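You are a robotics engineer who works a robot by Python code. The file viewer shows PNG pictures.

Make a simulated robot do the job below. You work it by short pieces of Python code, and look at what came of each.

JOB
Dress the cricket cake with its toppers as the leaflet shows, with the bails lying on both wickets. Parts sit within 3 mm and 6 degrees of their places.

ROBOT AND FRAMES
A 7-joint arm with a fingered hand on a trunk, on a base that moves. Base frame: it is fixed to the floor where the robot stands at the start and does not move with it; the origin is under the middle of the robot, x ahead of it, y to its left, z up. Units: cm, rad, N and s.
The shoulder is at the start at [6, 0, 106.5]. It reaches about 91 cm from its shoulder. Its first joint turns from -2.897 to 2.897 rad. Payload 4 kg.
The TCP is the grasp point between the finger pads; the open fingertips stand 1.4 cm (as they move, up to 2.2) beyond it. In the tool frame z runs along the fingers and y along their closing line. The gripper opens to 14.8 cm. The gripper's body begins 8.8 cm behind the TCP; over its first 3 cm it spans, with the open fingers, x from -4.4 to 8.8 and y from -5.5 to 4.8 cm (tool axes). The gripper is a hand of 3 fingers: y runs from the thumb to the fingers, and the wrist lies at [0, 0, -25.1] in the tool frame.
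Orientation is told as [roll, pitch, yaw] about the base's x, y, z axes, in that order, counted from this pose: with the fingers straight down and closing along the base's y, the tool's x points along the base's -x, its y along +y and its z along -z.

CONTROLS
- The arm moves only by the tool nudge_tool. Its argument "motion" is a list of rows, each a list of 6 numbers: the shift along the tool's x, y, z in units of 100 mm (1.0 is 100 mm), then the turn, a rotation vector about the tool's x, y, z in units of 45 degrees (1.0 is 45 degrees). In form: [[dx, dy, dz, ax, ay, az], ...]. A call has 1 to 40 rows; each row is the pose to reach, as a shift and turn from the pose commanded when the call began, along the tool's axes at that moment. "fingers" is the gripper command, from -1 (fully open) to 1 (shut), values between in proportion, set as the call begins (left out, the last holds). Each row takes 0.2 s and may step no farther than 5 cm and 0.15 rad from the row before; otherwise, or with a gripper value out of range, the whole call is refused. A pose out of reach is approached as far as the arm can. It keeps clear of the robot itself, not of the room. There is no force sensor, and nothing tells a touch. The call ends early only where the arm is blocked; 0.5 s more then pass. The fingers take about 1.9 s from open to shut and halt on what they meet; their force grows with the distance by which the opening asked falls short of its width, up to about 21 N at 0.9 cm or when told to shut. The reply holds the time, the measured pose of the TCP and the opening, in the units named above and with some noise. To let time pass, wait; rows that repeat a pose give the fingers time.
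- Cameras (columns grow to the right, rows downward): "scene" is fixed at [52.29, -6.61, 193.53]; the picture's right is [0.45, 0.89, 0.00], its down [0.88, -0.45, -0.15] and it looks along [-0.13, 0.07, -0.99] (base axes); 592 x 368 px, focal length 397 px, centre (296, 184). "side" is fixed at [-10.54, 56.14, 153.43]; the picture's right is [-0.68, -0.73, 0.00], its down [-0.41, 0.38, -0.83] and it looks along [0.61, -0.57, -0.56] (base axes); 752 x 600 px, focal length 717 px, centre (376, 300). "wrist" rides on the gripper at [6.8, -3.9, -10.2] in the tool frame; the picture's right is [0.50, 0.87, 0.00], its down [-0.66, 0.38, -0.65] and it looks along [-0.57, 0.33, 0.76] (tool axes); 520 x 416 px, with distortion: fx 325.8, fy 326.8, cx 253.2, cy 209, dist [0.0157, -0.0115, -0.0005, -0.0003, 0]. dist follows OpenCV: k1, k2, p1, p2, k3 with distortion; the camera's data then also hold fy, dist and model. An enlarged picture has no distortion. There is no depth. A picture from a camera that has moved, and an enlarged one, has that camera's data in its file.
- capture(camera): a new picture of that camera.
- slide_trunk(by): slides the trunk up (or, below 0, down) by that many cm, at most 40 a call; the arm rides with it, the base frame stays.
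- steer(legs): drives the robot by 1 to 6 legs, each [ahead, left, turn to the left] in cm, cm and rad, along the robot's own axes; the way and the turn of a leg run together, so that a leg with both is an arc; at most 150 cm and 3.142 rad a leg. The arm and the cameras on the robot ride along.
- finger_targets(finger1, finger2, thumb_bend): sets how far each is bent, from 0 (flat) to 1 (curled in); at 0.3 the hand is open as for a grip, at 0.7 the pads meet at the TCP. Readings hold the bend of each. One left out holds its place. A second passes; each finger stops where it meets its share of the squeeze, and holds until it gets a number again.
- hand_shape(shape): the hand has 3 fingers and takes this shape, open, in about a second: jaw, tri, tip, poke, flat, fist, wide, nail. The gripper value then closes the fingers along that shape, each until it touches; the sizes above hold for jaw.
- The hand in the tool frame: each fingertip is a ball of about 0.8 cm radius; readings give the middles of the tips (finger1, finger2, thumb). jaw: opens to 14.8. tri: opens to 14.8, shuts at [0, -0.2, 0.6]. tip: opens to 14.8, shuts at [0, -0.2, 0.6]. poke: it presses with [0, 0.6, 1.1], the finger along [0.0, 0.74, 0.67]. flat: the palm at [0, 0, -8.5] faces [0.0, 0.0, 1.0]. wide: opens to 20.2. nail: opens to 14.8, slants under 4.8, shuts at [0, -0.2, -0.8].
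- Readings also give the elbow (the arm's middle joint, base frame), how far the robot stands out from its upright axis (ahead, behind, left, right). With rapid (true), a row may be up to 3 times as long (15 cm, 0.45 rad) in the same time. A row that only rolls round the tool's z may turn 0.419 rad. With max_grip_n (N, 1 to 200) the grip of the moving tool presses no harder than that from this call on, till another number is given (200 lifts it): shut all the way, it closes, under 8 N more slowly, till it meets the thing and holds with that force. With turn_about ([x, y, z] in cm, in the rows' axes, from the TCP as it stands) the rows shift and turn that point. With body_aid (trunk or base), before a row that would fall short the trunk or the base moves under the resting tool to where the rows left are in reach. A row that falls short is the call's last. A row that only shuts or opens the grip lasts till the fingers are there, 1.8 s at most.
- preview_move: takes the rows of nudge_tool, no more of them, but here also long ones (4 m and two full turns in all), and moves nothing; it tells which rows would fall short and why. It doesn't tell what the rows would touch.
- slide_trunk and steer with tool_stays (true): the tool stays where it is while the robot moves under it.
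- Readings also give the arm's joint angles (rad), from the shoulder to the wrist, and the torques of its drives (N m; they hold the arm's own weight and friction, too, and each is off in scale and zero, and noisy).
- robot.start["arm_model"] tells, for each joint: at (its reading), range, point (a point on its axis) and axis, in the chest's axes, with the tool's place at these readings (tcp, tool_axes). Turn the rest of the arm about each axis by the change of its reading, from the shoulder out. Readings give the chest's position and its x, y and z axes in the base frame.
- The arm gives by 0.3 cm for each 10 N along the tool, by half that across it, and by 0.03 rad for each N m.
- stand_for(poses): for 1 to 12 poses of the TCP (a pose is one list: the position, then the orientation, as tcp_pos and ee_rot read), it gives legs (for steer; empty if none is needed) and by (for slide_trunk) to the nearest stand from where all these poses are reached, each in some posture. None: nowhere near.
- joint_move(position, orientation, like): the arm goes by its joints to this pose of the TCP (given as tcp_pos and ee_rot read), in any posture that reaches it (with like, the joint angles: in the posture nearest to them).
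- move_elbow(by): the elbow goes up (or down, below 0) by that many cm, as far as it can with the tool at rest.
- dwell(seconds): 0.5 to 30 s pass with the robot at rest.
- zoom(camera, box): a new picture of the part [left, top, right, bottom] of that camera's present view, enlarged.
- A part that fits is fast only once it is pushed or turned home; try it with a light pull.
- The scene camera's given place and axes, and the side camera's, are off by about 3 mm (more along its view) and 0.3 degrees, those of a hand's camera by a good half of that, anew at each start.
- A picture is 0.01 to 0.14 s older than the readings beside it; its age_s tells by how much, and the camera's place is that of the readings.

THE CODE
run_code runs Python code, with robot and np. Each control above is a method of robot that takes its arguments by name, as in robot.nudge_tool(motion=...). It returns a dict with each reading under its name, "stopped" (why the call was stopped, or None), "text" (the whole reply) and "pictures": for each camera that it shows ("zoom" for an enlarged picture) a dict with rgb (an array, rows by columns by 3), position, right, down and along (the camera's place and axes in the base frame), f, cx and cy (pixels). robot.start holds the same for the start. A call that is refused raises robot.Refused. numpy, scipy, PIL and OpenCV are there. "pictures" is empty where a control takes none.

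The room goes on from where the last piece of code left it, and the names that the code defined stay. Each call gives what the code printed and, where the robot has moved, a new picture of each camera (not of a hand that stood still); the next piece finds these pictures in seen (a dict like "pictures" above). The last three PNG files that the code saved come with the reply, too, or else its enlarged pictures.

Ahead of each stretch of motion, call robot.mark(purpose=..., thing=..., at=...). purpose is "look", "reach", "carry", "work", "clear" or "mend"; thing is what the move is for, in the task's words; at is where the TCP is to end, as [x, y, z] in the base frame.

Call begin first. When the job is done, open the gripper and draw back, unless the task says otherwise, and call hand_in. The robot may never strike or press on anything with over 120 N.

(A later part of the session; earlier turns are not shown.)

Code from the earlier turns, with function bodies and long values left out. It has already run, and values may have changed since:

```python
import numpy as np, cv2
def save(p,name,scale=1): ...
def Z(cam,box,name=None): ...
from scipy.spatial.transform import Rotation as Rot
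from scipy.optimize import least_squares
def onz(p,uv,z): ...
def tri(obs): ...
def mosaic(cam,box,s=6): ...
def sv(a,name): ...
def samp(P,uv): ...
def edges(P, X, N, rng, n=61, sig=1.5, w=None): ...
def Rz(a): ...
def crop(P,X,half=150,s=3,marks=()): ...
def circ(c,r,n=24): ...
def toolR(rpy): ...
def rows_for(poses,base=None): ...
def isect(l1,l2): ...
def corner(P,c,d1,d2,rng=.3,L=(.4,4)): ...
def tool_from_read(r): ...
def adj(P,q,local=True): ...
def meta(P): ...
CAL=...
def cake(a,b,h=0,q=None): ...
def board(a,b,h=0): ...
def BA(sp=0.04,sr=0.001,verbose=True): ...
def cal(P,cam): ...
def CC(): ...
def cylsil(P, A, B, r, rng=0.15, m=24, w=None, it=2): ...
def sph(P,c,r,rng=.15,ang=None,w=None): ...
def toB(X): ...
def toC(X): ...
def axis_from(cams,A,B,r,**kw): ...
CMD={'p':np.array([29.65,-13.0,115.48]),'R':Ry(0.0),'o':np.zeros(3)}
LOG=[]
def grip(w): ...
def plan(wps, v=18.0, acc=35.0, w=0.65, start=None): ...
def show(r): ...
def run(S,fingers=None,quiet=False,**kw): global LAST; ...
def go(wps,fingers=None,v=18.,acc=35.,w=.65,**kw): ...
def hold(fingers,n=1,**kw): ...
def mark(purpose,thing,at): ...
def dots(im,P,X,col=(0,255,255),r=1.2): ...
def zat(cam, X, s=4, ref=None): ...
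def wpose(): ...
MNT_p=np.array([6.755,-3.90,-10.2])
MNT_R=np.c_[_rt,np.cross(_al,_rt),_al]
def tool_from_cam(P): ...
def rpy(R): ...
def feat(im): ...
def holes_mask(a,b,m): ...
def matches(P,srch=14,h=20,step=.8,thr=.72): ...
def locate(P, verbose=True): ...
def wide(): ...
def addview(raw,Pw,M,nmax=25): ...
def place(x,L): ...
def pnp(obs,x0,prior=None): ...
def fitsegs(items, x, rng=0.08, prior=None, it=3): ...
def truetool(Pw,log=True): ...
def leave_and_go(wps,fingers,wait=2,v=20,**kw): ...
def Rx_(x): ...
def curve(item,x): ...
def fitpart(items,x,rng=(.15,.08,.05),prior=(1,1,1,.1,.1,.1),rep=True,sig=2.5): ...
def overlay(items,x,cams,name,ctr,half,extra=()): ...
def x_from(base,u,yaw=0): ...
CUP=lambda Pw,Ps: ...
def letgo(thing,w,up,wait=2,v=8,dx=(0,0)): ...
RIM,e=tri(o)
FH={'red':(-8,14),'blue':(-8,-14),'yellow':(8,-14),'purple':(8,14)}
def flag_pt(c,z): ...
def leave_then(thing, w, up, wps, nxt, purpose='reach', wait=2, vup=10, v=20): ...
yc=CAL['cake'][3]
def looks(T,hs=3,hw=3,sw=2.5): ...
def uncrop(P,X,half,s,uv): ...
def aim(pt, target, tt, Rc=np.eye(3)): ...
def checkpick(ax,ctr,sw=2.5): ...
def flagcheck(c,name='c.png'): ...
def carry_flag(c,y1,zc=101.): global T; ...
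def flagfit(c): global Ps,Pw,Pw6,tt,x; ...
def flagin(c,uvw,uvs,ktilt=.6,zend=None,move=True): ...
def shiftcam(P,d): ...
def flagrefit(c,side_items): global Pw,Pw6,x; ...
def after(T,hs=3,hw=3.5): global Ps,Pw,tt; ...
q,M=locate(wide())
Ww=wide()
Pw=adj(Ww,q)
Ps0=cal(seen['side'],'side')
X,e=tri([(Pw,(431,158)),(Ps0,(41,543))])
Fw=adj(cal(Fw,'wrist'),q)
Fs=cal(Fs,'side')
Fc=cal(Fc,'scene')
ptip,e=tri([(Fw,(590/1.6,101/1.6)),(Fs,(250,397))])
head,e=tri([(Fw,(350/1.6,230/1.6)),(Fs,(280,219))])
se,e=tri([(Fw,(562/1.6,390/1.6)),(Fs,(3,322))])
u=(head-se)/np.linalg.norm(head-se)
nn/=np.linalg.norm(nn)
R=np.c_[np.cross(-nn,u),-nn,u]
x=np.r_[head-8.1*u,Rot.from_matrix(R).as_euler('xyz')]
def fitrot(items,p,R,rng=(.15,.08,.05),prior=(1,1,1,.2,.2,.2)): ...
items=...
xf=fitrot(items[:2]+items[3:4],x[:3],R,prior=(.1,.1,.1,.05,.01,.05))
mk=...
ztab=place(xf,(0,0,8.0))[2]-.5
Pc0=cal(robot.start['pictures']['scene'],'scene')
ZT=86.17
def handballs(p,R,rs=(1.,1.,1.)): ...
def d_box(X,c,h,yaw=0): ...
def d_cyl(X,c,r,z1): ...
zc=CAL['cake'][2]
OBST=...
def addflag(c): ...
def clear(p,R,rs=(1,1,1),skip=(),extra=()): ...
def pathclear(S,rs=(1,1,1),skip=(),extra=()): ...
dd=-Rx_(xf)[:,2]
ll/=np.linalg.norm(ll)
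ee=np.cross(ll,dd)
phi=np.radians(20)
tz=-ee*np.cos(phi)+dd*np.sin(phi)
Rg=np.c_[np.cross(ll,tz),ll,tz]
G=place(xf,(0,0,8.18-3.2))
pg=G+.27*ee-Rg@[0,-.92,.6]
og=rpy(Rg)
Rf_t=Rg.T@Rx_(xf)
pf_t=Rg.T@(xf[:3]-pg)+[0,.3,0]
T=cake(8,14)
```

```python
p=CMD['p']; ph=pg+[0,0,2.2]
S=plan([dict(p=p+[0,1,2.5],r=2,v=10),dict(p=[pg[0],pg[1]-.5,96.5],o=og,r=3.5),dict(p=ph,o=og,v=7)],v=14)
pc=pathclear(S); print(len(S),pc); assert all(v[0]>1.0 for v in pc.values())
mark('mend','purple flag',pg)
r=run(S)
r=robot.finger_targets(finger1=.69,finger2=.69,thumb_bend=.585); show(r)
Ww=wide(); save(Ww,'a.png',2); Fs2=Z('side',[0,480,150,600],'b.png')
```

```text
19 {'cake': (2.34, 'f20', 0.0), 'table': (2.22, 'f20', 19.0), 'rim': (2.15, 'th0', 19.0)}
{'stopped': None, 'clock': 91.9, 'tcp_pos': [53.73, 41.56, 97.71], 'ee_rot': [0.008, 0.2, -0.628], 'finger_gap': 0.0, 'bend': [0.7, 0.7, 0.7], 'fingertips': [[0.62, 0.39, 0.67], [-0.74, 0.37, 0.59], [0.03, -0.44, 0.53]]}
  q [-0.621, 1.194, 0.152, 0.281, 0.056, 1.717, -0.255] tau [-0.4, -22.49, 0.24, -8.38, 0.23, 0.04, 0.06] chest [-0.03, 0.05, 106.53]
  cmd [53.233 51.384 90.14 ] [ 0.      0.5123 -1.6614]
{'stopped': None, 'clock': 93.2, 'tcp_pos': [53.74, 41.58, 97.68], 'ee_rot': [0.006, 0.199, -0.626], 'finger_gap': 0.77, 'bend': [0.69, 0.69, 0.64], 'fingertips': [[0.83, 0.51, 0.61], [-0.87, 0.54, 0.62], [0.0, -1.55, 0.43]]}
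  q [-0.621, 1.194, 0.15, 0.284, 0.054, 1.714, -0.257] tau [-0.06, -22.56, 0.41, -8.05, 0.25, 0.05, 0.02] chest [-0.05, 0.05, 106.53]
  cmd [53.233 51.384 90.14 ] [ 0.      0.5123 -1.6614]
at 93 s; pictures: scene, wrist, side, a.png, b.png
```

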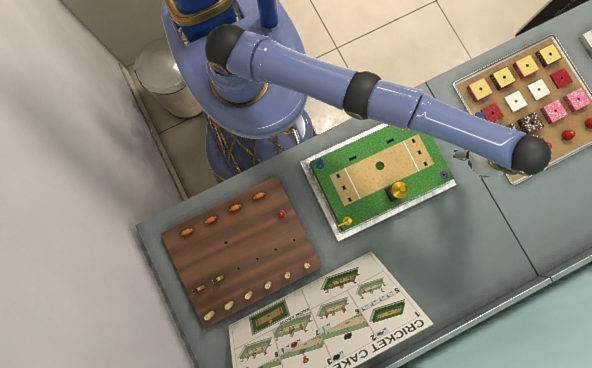

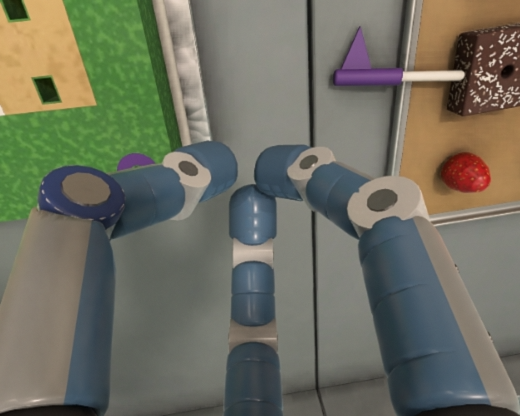

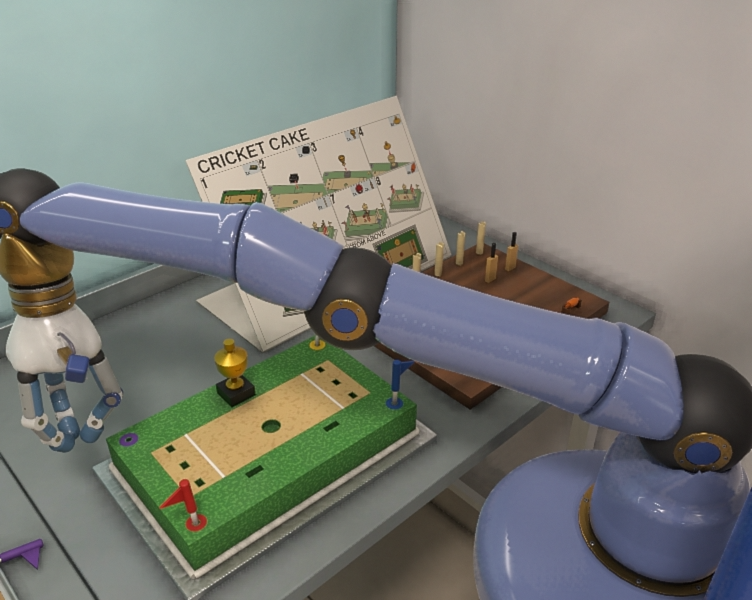

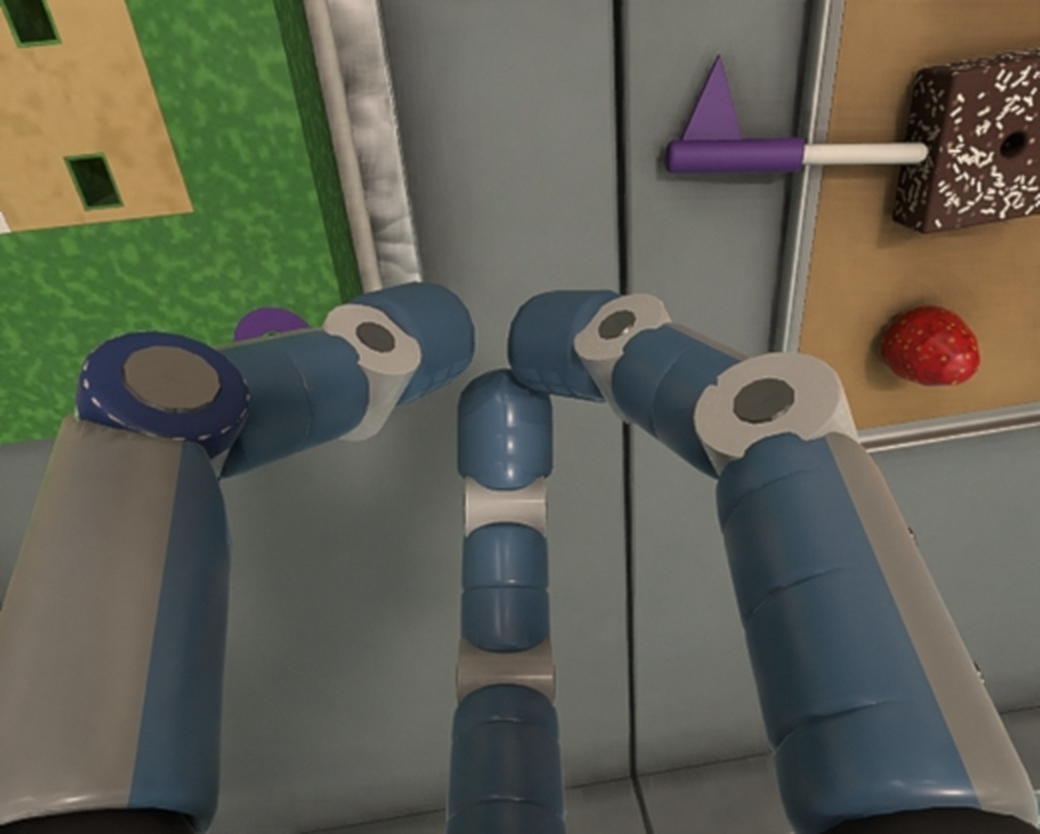

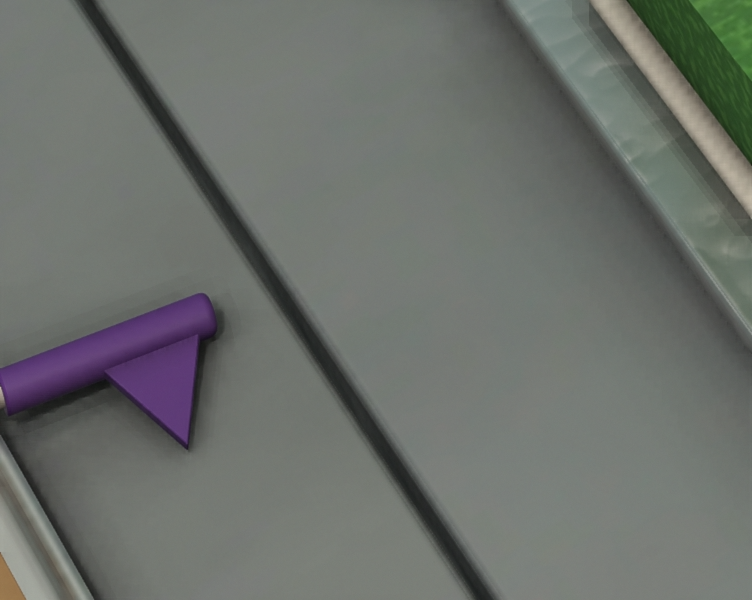

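```python
print(LOG[-1]['r']['text']); print('-----'); print(r['text']); print('-----')
print(S.round(3))
pv=robot.preview_move(motion=[[0,0,0,0,0,0]]); print(pv['text'])
q,M=locate(Ww); p_,R_=truetool(adj(Ww,q),False); print(p_,rpy(R_))
```

```text
clock: 91.9
tcp_pos: [53.73, 41.56, 97.71]
ee_rot: [0.008, 0.2, -0.628]
finger_gap: 0.0
shape: jaw
bend: [0.7, 0.7, 0.7]
fingertips: [[0.62, 0.39, 0.67], [-0.74, 0.37, 0.59], [0.03, -0.44, 0.53]]
joint angles: [-0.621, 1.194, 0.152, 0.281, 0.056, 1.717, -0.255]
joint torques: [-0.4, -22.49, 0.24, -8.38, 0.23, 0.04, 0.06]
elbow: [32.44, 19.03, 115.87]
out of reach, approached as far as the arm can: row 7 (row 7: the arm is stretched; short by 0.6 cm and 0.07 rad)
joints allow a turn about the tool's z of: [3.316, -2.793]
trunk travel left (down, up): [-50.0, 9.0]
robot x, y, heading: [0.07, -0.01, -0.001]
stands out: [63.4, 28.5, 46.2, 26.1]
chest position: [-0.03, 0.05, 106.53]
chest axes: [[1.0, 0.0, -0.0002], [0.0, 1.0, -0.0002], [0.0002, 0.0002, 1.0]]
-----
clock: 93.2
tcp_pos: [53.74, 41.58, 97.68]
ee_rot: [0.006, 0.199, -0.626]
finger_gap: 0.77
shape: fingers
bend: [0.69, 0.69, 0.64]
fingertips: [[0.83, 0.51, 0.61], [-0.87, 0.54, 0.62], [0.0, -1.55, 0.43]]
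joint angles: [-0.621, 1.194, 0.15, 0.284, 0.054, 1.714, -0.257]
joint torques: [-0.06, -22.56, 0.41, -8.05, 0.25, 0.05, 0.02]
elbow: [32.25, 19.37, 115.49]
trunk travel left (down, up): [-50.0, 9.0]
robot x, y, heading: [0.07, -0.01, -0.001]
stands out: [63.4, 28.5, 46.5, 26.1]
chest position: [-0.05, 0.05, 106.53]
chest axes: [[1.0, 0.0, -0.0001], [0.0, 1.0, -0.0002], [0.0001, 0.0002, 1.0]]
-----
[[54.277 36.057 96.528  0.007  0.023 -0.041]
 [54.243 37.087 97.882  0.007  0.04  -0.095]
 [54.167 38.294 98.203  0.006  0.075 -0.212]
 [54.091 39.334 98.094  0.006  0.111 -0.331]
 [54.015 40.36  97.952  0.005  0.146 -0.449]
 [53.938 41.387 97.811  0.005  0.182 -0.567]
 [53.862 42.414 97.669  0.004  0.218 -0.686]
 [53.786 43.441 97.527  0.004  0.254 -0.804]
 [53.709 44.468 97.386  0.003  0.289 -0.922]
 [53.633 45.495 97.244  0.003  0.325 -1.041]
 [53.557 46.522 97.102  0.002  0.361 -1.159]
 [53.48  47.549 96.959  0.002  0.396 -1.277]
 [53.404 48.584 96.702  0.001  0.432 -1.395]
 [53.328 49.639 96.146  0.001  0.468 -1.513]
 [53.258 50.674 94.9    0.     0.501 -1.622]
 [53.234 51.112 93.428  0.     0.512 -1.66 ]
 [53.233 51.23  92.096  0.     0.512 -1.661]
 [53.233 51.334 90.771  0.     0.512 -1.661]
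 [53.233 51.384 90.14   0.     0.512 -1.661]]
every row is in reach
fingertips at the last pose, as now bent (base frame): [[53.3, 42.7, 97.3], [54.6, 41.8, 97.0], [52.7, 40.5, 97.3]]
locate n 54 med err 0.0025 q [ 0.0279 -0.2228 -0.0925 -0.0011 -0.0028 -0.0019]
[53.56712939 41.91405028 97.68732314] [ 0.00466506  0.19764375 -0.62660221]
at 93 s; pictures: scene, wrist, side
```

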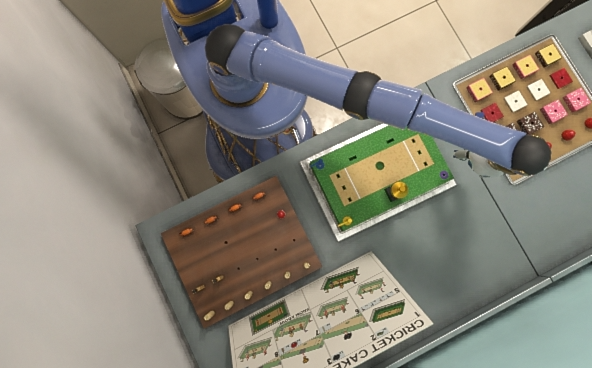

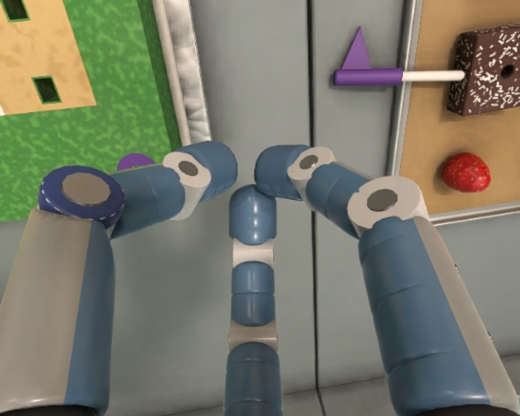

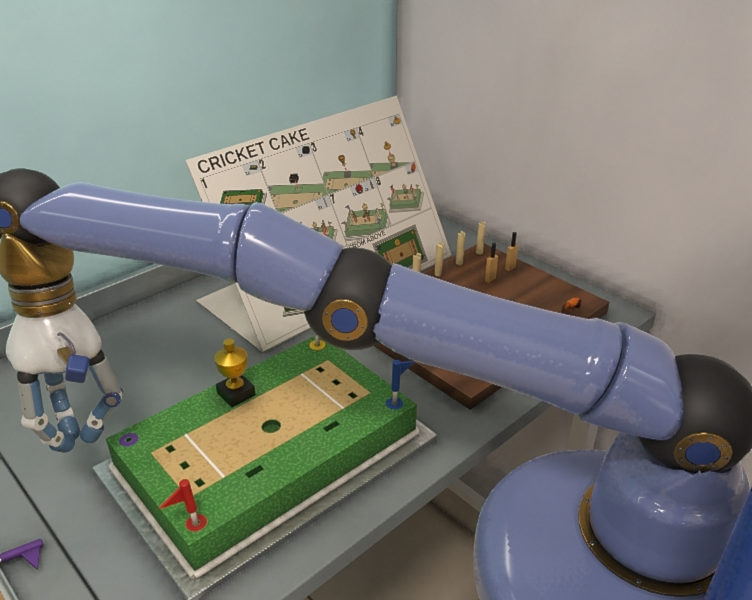

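```python
import re
def resync(rd,n=14):
    p0,Rr=tool_from_read(rd); rng=np.random.default_rng(0); D=[]
    base=dict(p=p0,R=Rr)
    for i in range(n):
        tgt=np.array([rng.uniform(38,48),rng.uniform(-25,30),rng.uniform(98,110)]); Rt=Rz(rng.uniform(-.6,.6))@Rr
        row=rows_for([(tgt,Rt)],base); t=robot.preview_move(motion=row)['text']
        if 'every row is in reach' not in t: continue
        D.append((np.array(row[0]),np.array(eval(t.split('(base frame):')[1].strip().split('\n')[0]))))
    ft=np.array(rd['fingertips'])
    def f(q):
        R=Rot.from_rotvec(q[3:6]).as_matrix()@Rr; p=p0+q[:3]; tips=ft+q[6:].reshape(3,3)
        return np.r_[np.concatenate([((p+R@(r[:3]*10))+tips@(R@Rot.from_rotvec(r[3:]*np.pi/4).as_matrix()).T-o).ravel() for r,o in D])/.03,q[6:]/.03]
    s=least_squares(f,np.zeros(15)); q=s.x; R=Rot.from_rotvec(q[3:6]).as_matrix()@Rr
    print(len(D),'rms',np.sqrt((s.fun**2).mean())*.03,q.round(3)); o=rpy(R); o[2]+=2*np.pi*np.round((rd['ee_rot'][2]-o[2])/(2*np.pi)); CMD.update(p=p0+q[:3],R=R,o=o); print(CMD['p'],CMD['o'])
resync(r)
def run(S,fingers=None,quiet=False,check=True,**kw):
    global LAST
    assert len(S)<=40,len(S)
    rows=rows_for([(q[:3],toolR(q[3:])) for q in S])
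    if check and len(S)>3:
        t=robot.preview_move(motion=rows)['text']; assert 'every row is in reach' in t,t
    if fingers is not None: kw['fingers']=fingers
    r=robot.nudge_tool(motion=rows,**kw)
    CMD.update(p=S[-1][:3].copy(),o=S[-1][3:].copy(),R=toolR(S[-1][3:])); LAST=r
    LOG.append(dict(cmd=S[-1].copy(),r={k:v for k,v in r.items() if k!='pictures'}))
    if not quiet: show(r)
    if r['stopped'] or 'out of reach' in r['text'] or np.linalg.norm(np.array(r['tcp_pos'])-CMD['p'])>.6: raise RuntimeError('move fell short: '+r['text'])
    return r
from scipy.spatial.transform import Slerp
def slerp_wps(p1,R1,n=6,lift=0.,start=None,pivot=25.1,v=14):
    s=start or CMD; sl=Slerp([0,1],Rot.from_matrix([s['R'],R1])); w0=s['p']-pivot*s['R'][:,2]; w1=p1-pivot*R1[:,2]; out=[]; yp=s['o'][2]
    for t in np.linspace(0,1,n+1)[1:]:
        R=sl(t).as_matrix(); o=rpy(R); o[2]+=2*np.pi*np.round((yp-o[2])/(2*np.pi)); yp=o[2]
        out.append(dict(p=w0+(w1-w0)*t+pivot*R[:,2]+[0,0,lift*4*t*(1-t)],o=o,r=3,v=v))
    return out
wps=slerp_wps(pg+[0,0,4.5],Rg,lift=.5); wps.append(dict(p=ph,o=wps[-1]['o'],v=6))
S=plan(wps,v=14); print(len(S),pathclear(S,(1,1,1.6))); print(robot.preview_move(motion=rows_for([(q[:3],toolR(q[3:])) for q in S]))['text'])
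```

```text
14 rms 0.027911155599700106 [-0.029  0.135  0.062  0.002 -0.002 -0.001 -0.025  0.013  0.014  0.068 -0.013  0.002 -0.002 -0.034 -0.008]
[53.71063688 41.71487209 97.74154004] [ 0.00890399  0.19891412 -0.62620942]
11 {'table': (2.22, 'f20', 11.0), 'rim': (2.12, 'th0', 11.0)}
every row is in reach
fingertips at the last pose, as now bent (base frame): [[53.8, 52.3, 90.0], [53.7, 51.0, 89.2], [51.7, 51.7, 89.8]]
at 93 s; pictures: scene, wrist, side
```

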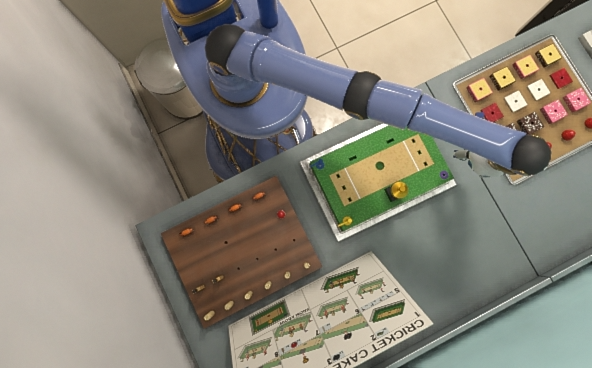

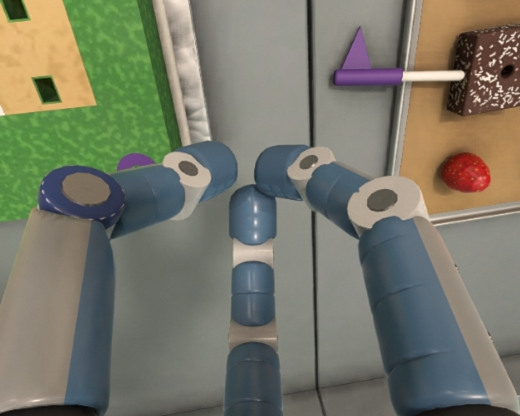

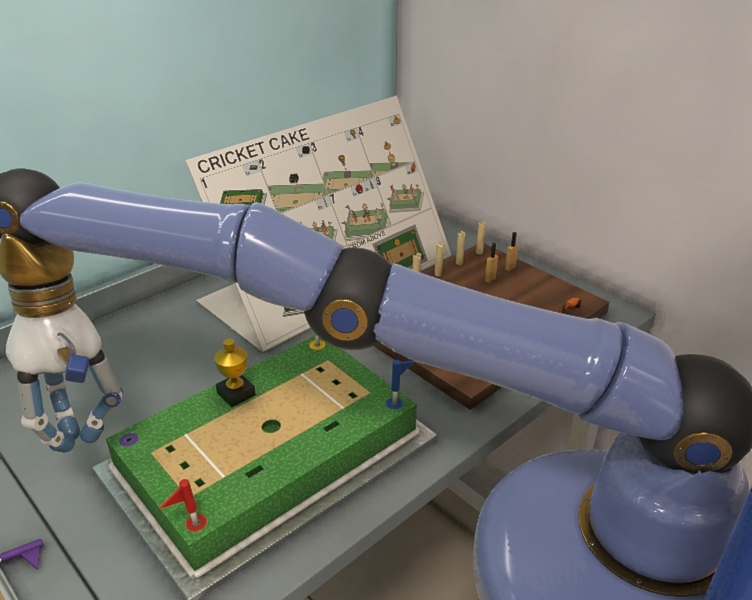

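```python
Wmid=adj(Ww,q)
mark('mend','purple flag',pg)
r=run(S)
r=robot.finger_targets(thumb_bend=.585); show(r)
Ww=wide(); save(Ww,'a.png',2); Fs2=Z('side',[0,480,150,600],'b.png')
```

```text
{'stopped': None, 'clock': 95.9, 'tcp_pos': [53.29, 51.42, 89.99], 'ee_rot': [-0.003, 0.513, -1.666], 'finger_gap': 2.08, 'bend': [0.69, 0.69, 0.58], 'fingertips': [[0.83, 0.51, 0.61], [-0.87, 0.54, 0.62], [0.03, -2.95, 0.63]]}
  q [-0.639, 0.972, 0.129, 1.047, 0.358, 0.787, 0.574] tau [-0.37, -20.87, 0.93, -8.55, 0.32, -0.24, 0.04] chest [-0.06, 0.05, 106.53]
  cmd [53.233 51.384 90.14 ] [ 0.      0.5123 -1.6614]
{'stopped': None, 'clock': 96.8, 'tcp_pos': [53.3, 51.43, 89.98], 'ee_rot': [-0.003, 0.512, -1.665], 'finger_gap': 2.08, 'bend': [0.69, 0.69, 0.58], 'fingertips': [[0.83, 0.51, 0.61], [-0.87, 0.54, 0.62], [0.03, -2.95, 0.63]]}
  q [-0.639, 0.972, 0.129, 1.047, 0.358, 0.789, 0.574] tau [0.0, -21.35, 0.93, -8.45, 0.43, -0.32, 0.02] chest [-0.05, 0.05, 106.53]
  cmd [53.233 51.384 90.14 ] [ 0.      0.5123 -1.6614]
at 97 s; pictures: scene, wrist, side, a.png, b.png
```

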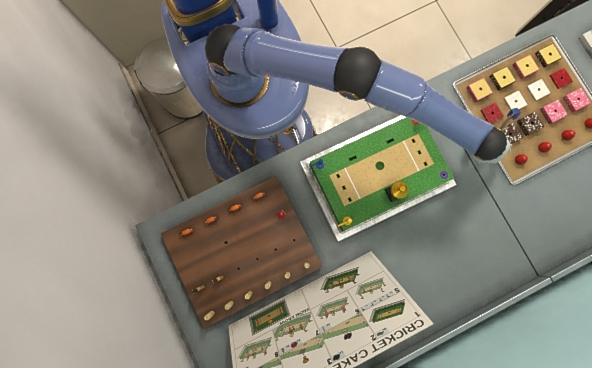

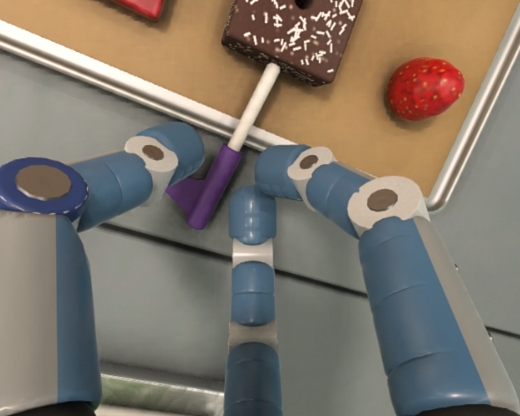

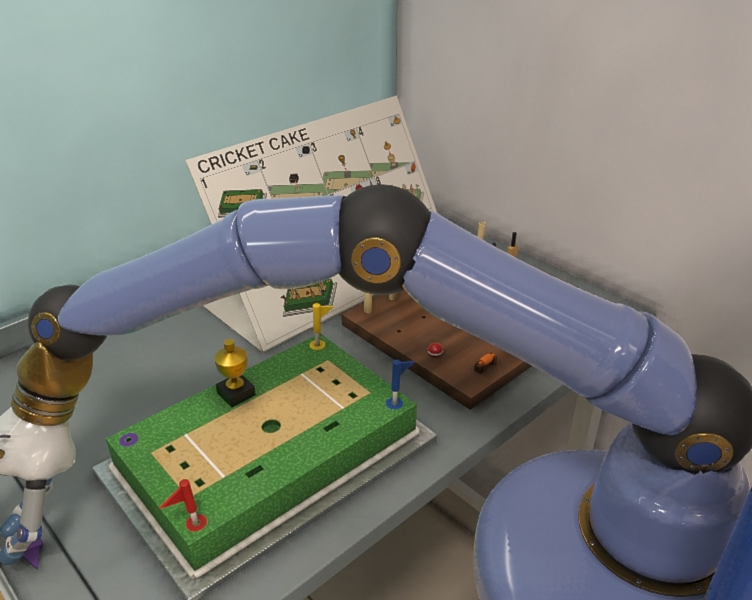

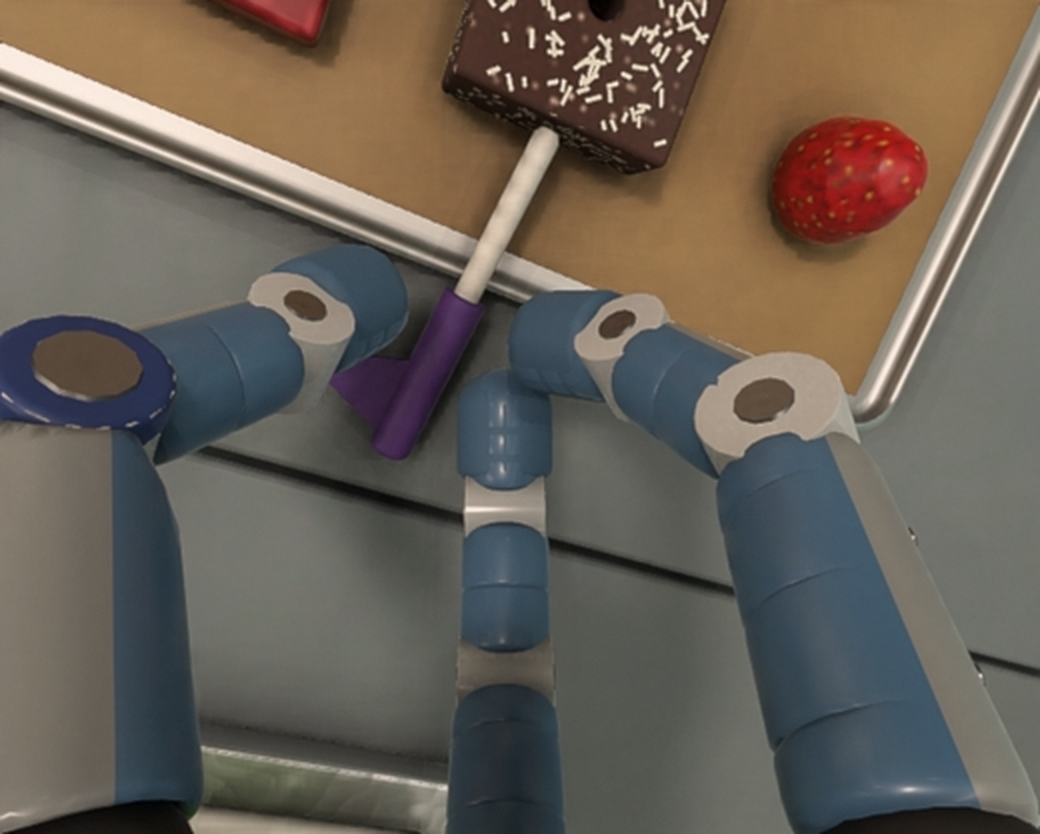

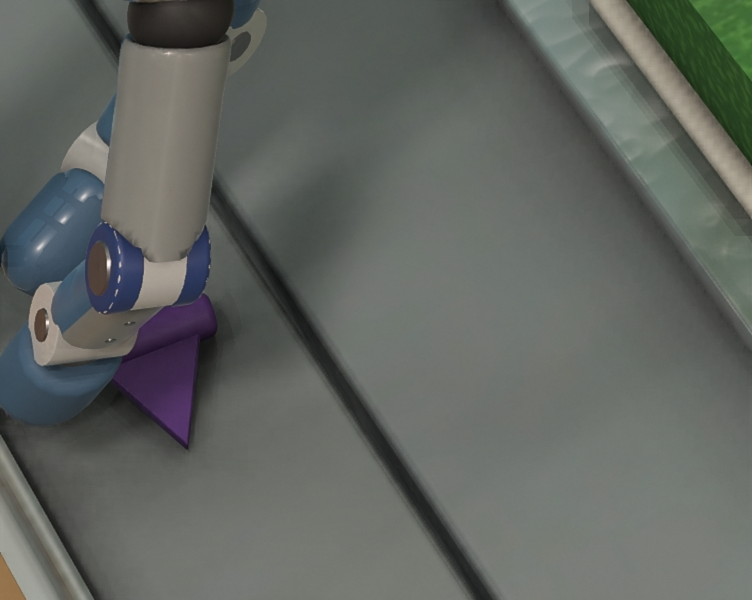

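```python
W3=mosaic('wrist',[150,50,300,240],s=5); P=cal(W3,'wrist'); P['raw']=meta(W3)
items=[(P,'cyl',.3,3.5,.3),(P,'cyl',4.1,5.3,.51),(P,'cyl',5.8,7.7,.51,(1,)),(P,'arc',3.9,.5,-60,60),(P,'arc',7.95,.47,-50,50),(P,'arc',-.05,.26,-40,40)]
# check the same outline against the earlier, located wrist picture
it2=[(Wmid,)+i[1:] for i in items]
def shiftfit(items,x):
    return fitrot(items,x[:3],Rx_(x),rng=(.3,.15,.08,.05),prior=(.15,.15,.15,.003,.003,.003))
x2=shiftfit(items,xf); print('seen shift',(x2[:3]-xf[:3]).round(3))
p_,R_=truetool(P,False); ptrue=p_-(x2[:3]-xf[:3]); print('tool',p_.round(3),'corrected',ptrue.round(3),'cmd',CMD['p'].round(3),rpy(R_).round(4))
mk=[place(x2,circ((0,0,z),r,10)) for z,r in[(0,.3),(3.88,.5),(8.18,.35)]]+[place(x2,[(s*.14,y,z) for s in(-1,1) for y,z in[(-.5,7.9),(-2.96,6.79),(-.5,5.7)]])]
im=np.asarray(P['rgb']).copy()
for m in mk: dots(im,P,m)
for i in items: dots(im,P,curve(i,x2)[2],(255,255,0),.8)
sv(im,'a.png')
sv(crop(Wmid,place(xf,(0,0,4)),80,5,[place(xf,circ((0,0,z),r,10)) for z,r in[(0,.3),(3.88,.5),(8.18,.35)]]+[place(xf,(0,-2.96,6.79))]),'b.png')
```

```text
res [0.003, 0.004, 0.023, 0.01, 0.007, 0.0]
seen shift [ 0.2   -0.053 -0.112]
tool [53.428 51.563 90.013] corrected [53.227 51.616 90.125] cmd [53.233 51.384 90.14 ] [-0.0039  0.5148 -1.6617]
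at 97 s; pictures: a.png, b.png
```

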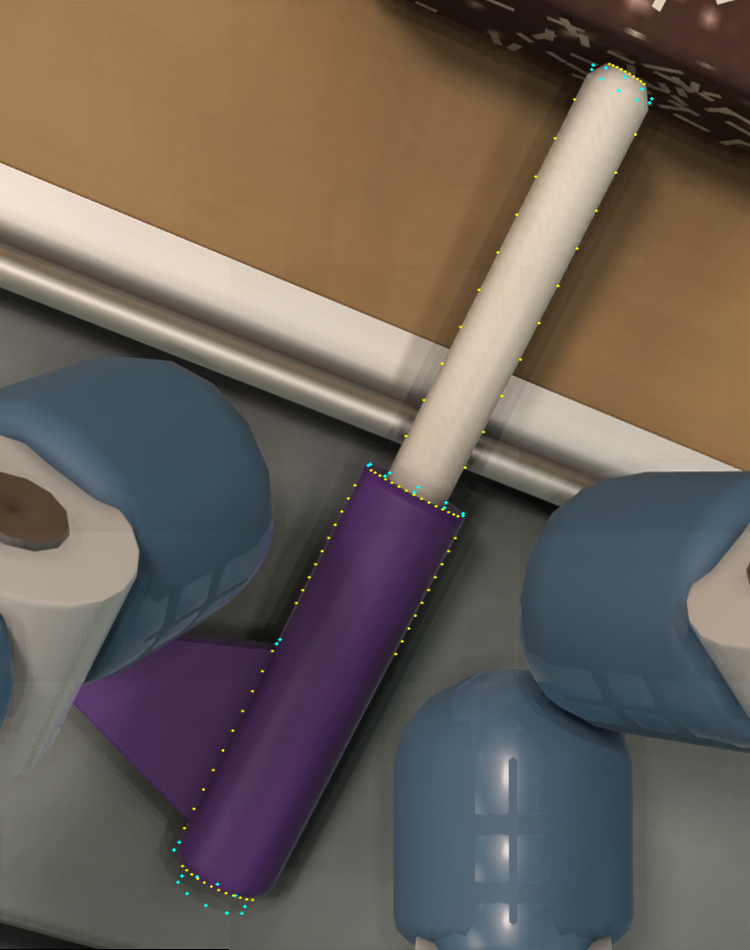

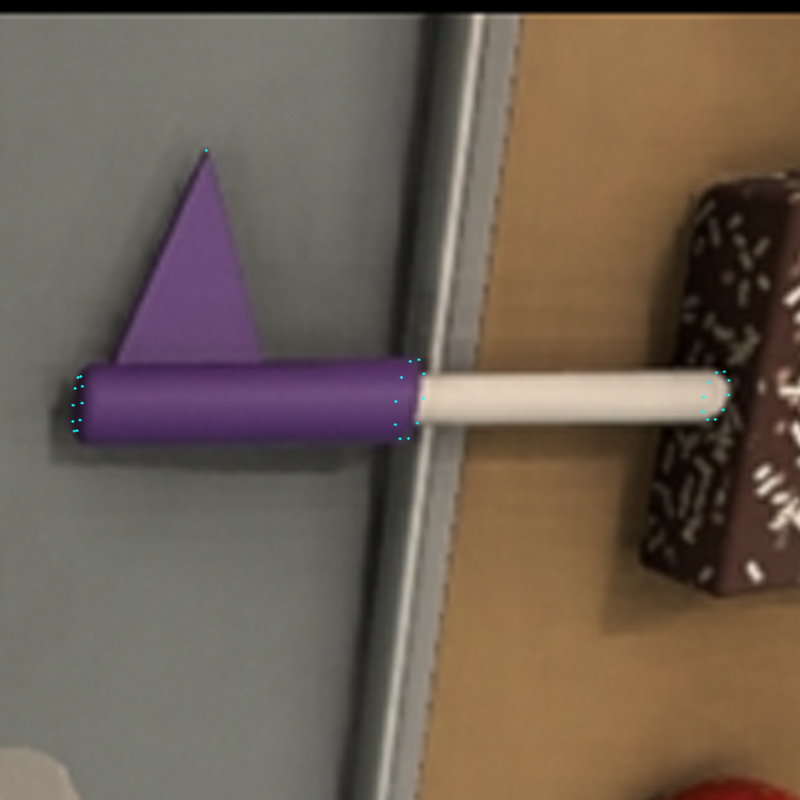

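```python
r=go([dict(p=pg+[0,-.2,1.2],r=.4,v=3),dict(p=pg+[0,-.2,.09],v=2)])
W3=zat('wrist',G,2.5); save(W3,'a.png',1.5); Z('side',[0,500,125,600],'b.png')
```

```text
{'stopped': None, 'clock': 98.1, 'tcp_pos': [53.34, 51.22, 87.87], 'ee_rot': [-0.003, 0.512, -1.665], 'finger_gap': 2.08, 'bend': [0.69, 0.69, 0.58], 'fingertips': [[0.83, 0.51, 0.61], [-0.87, 0.54, 0.62], [0.03, -2.95, 0.63]]}
  q [-0.63, 1.0, 0.14, 1.065, 0.363, 0.749, 0.552] tau [0.07, -21.88, 1.38, -7.91, 0.46, -0.36, -0.01] chest [-0.05, 0.05, 106.53]
  cmd [53.233 51.184 88.03 ] [ 0.      0.5123 -1.6614]
at 98 s; pictures: scene, wrist, side, a.png, b.png
```

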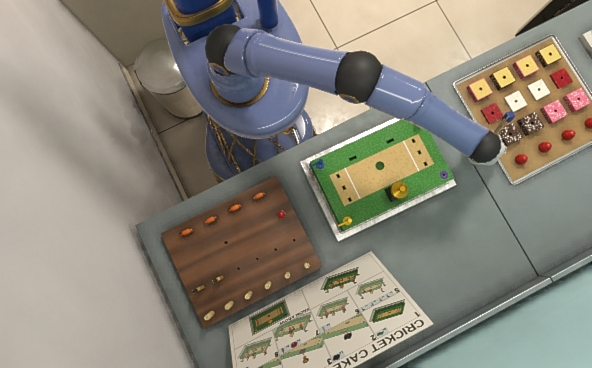

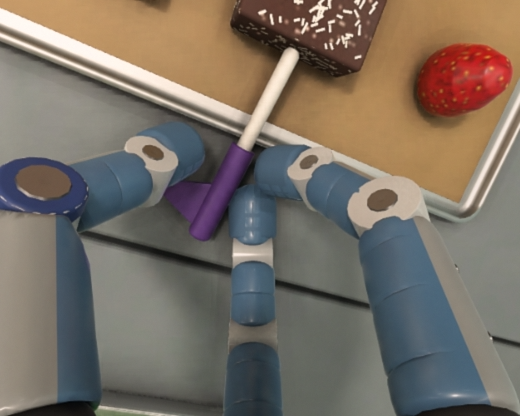

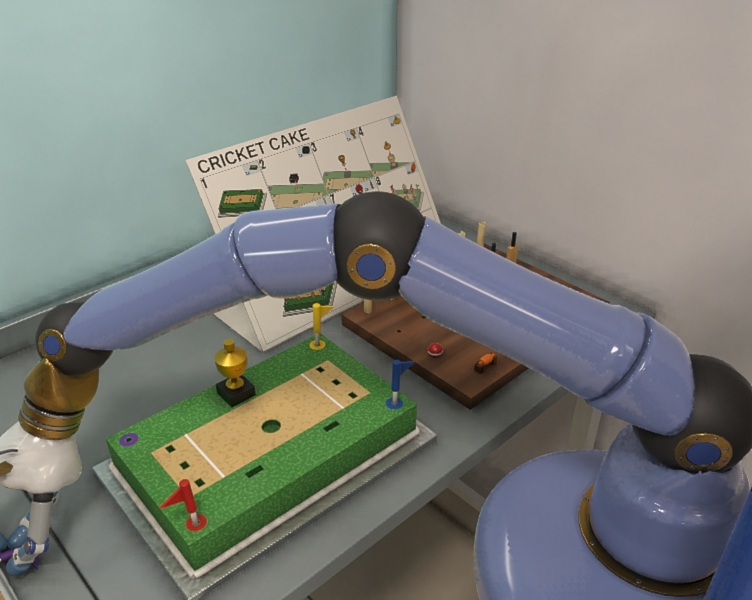

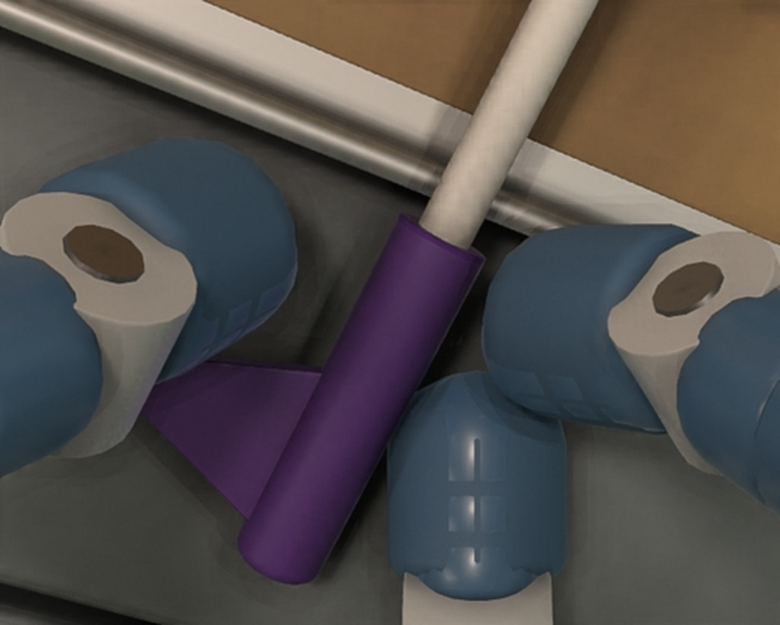

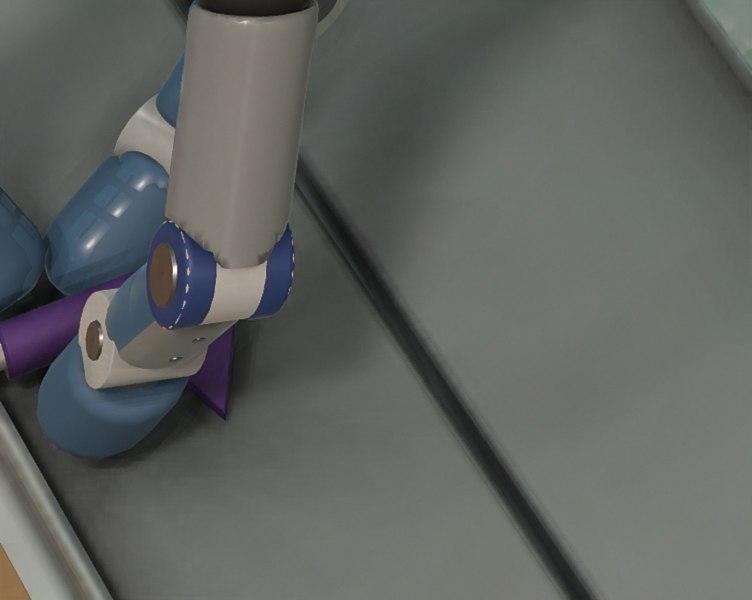

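```python
r=robot.finger_targets(thumb_bend=.675); show(r)
if r['bend'][2]<.65:
    r=robot.dwell(seconds=1.0); show(r)
W3=zat('wrist',G,2); save(W3,'a.png',1.5); Z('side',[0,500,125,600],'b.png')
```

```text
{'stopped': None, 'clock': 99.4, 'tcp_pos': [53.34, 51.21, 87.91], 'ee_rot': [-0.003, 0.512, -1.665], 'finger_gap': 0.96, 'bend': [0.69, 0.69, 0.66], 'fingertips': [[0.83, 0.51, 0.61], [-0.87, 0.54, 0.62], [0.0, -1.76, 0.7]]}
  q [-0.63, 0.998, 0.138, 1.065, 0.363, 0.749, 0.552] tau [-0.14, -21.45, 1.28, -8.34, 0.42, -0.33, 0.0] chest [-0.05, 0.05, 106.53]
  cmd [53.233 51.184 88.03 ] [ 0.      0.5123 -1.6614]
at 99 s; pictures: scene, wrist, side, a.png, b.png
```

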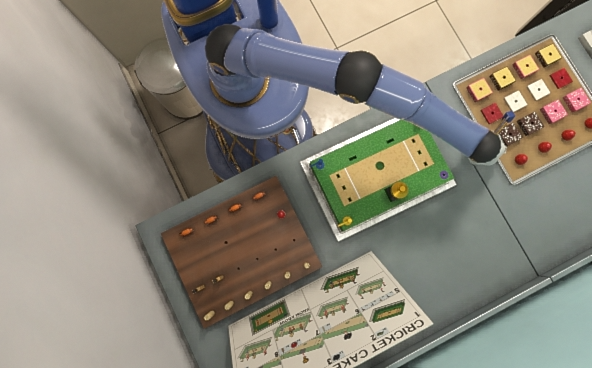

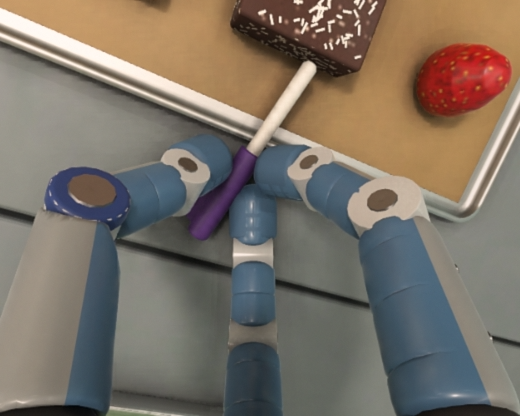

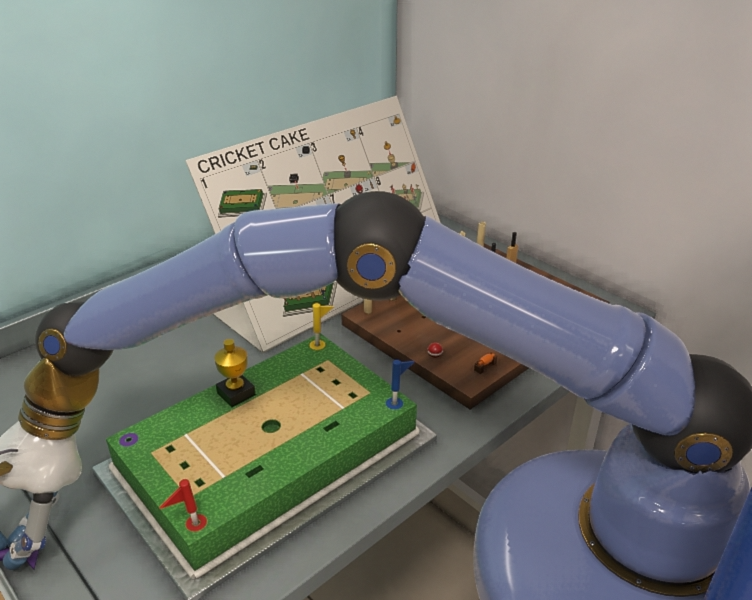

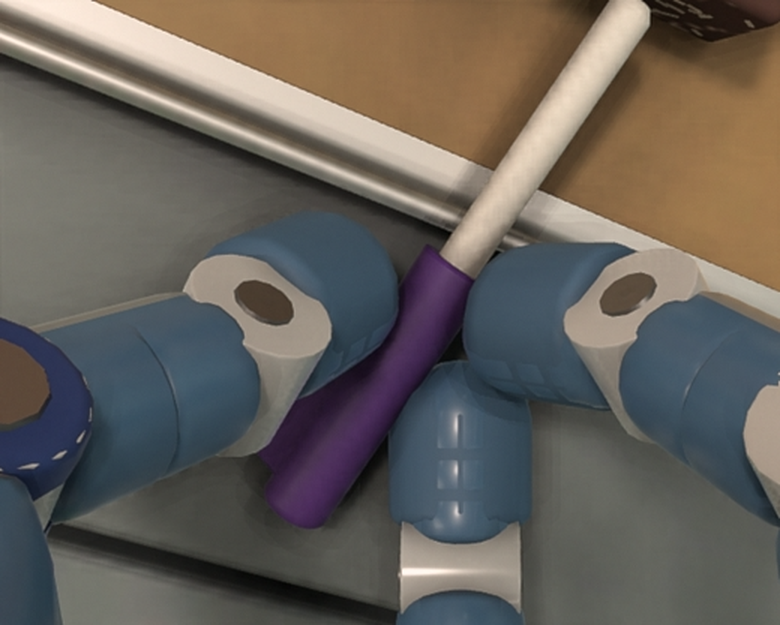

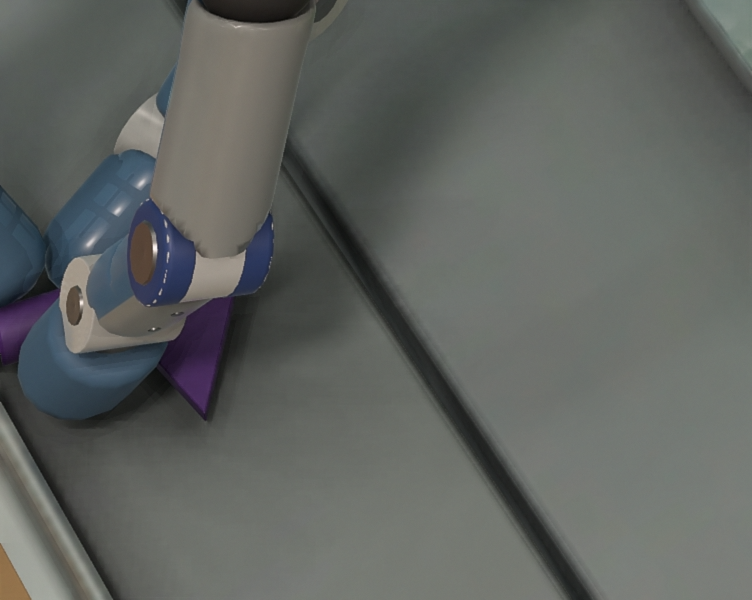

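```python
p=CMD['p']; mark('mend','purple flag',p+[0,-2,6])
S=np.vstack([np.tile(np.r_[CMD['p'],CMD['o']],(2,1)),plan([dict(p=p+[0,-.1,1.5],v=2.5,r=.5),dict(p=p+[0,-2,6],v=6)])])
r=run(S)
Ww=wide(); save(Ww,'a.png',2); Fs=zat('side',CMD['p'],5); save(Fs,'b.png')
```

```text
{'stopped': None, 'clock': 101.8, 'tcp_pos': [53.15, 49.26, 94.07], 'ee_rot': [-0.003, 0.512, -1.665], 'finger_gap': 0.6, 'bend': [0.69, 0.69, 0.67], 'fingertips': [[0.83, 0.51, 0.61], [-0.87, 0.54, 0.62], [-0.07, -1.43, 0.67]]}
  q [-0.604, 0.873, 0.136, 1.114, 0.358, 0.829, 0.565] tau [-0.31, -19.92, 0.76, -8.77, 0.38, -0.26, 0.05] chest [-0.05, 0.05, 106.53]
  cmd [53.233 49.184 94.03 ] [ 0.      0.5123 -1.6614]
at 102 s; pictures: scene, wrist, side, a.png, b.png
```

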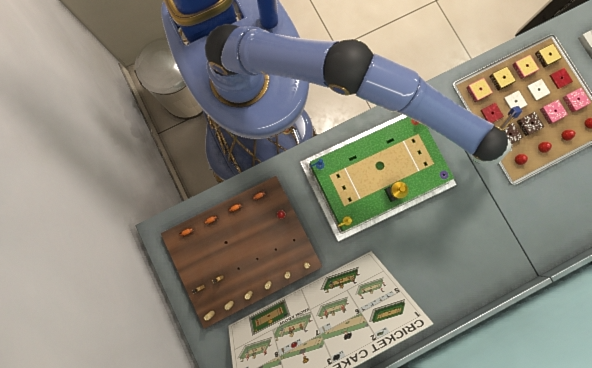

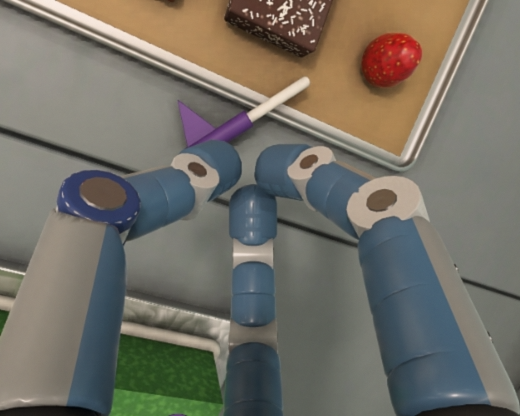

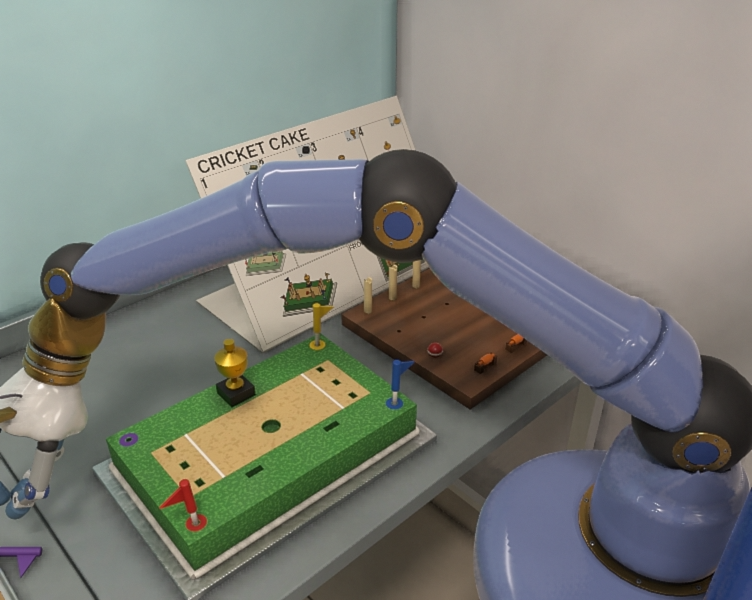

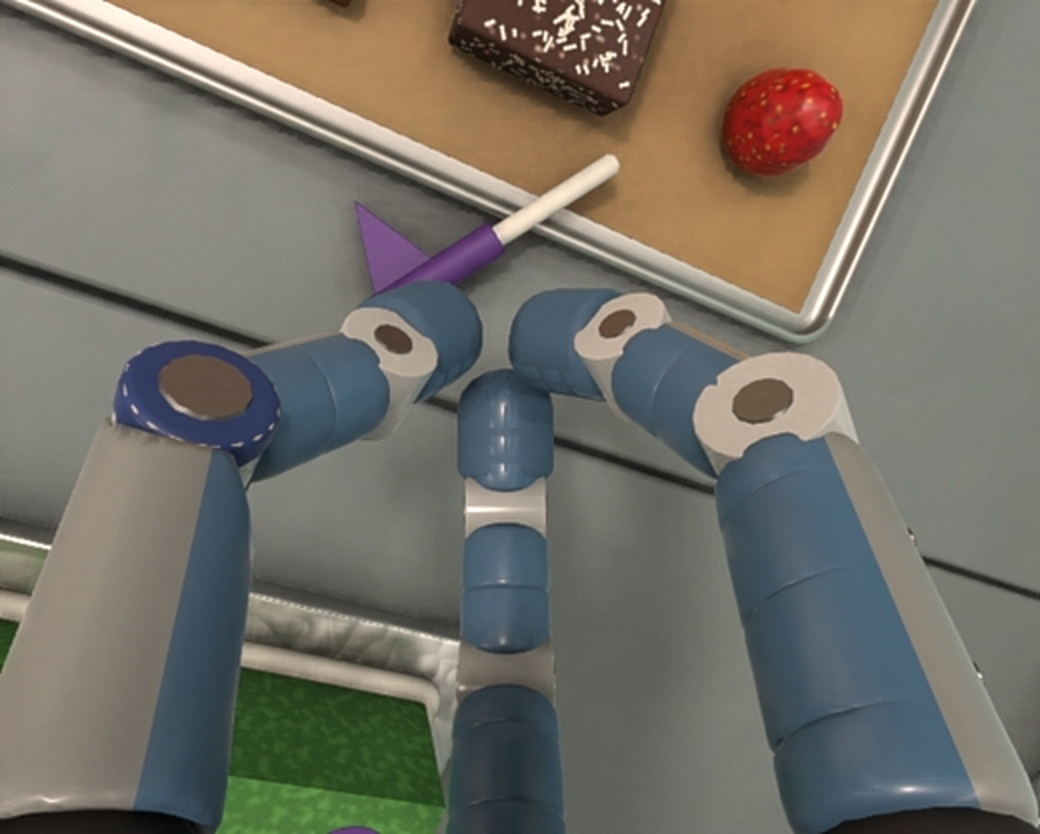

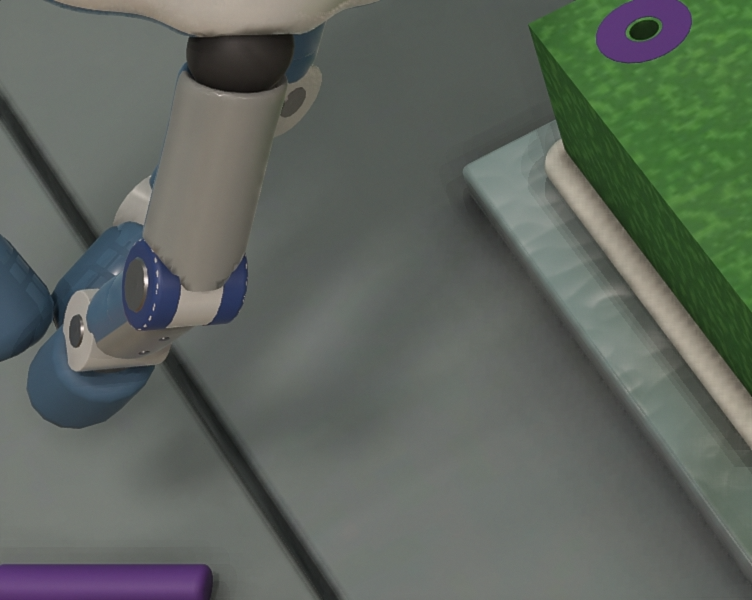

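```python
W3=mosaic('wrist',[160,60,330,165],s=5); P=cal(W3,'wrist'); P['raw']=meta(W3)
Fs=Z('side',[0,500,125,600]); samp(Fs,np.zeros((2,2))); Fs=cal(Fs,'side'); save(Fs,'b.png')
try:
    q,M=locate(Ww); print(truetool(adj(Ww,q)))
except Exception as ex: print('no locate',ex)
print(truetool(P,False)[0]); save(W3,'a.png')
Fc=zat('scene',np.array([52,52,87]),6); save(Fc,'c.png')
```

```text
no locate operands could not be broadcast together with shapes (0,) (3,) 
[53.18107203 49.33465592 93.97093622]
at 102 s; pictures: b.png, a.png, c.png
```

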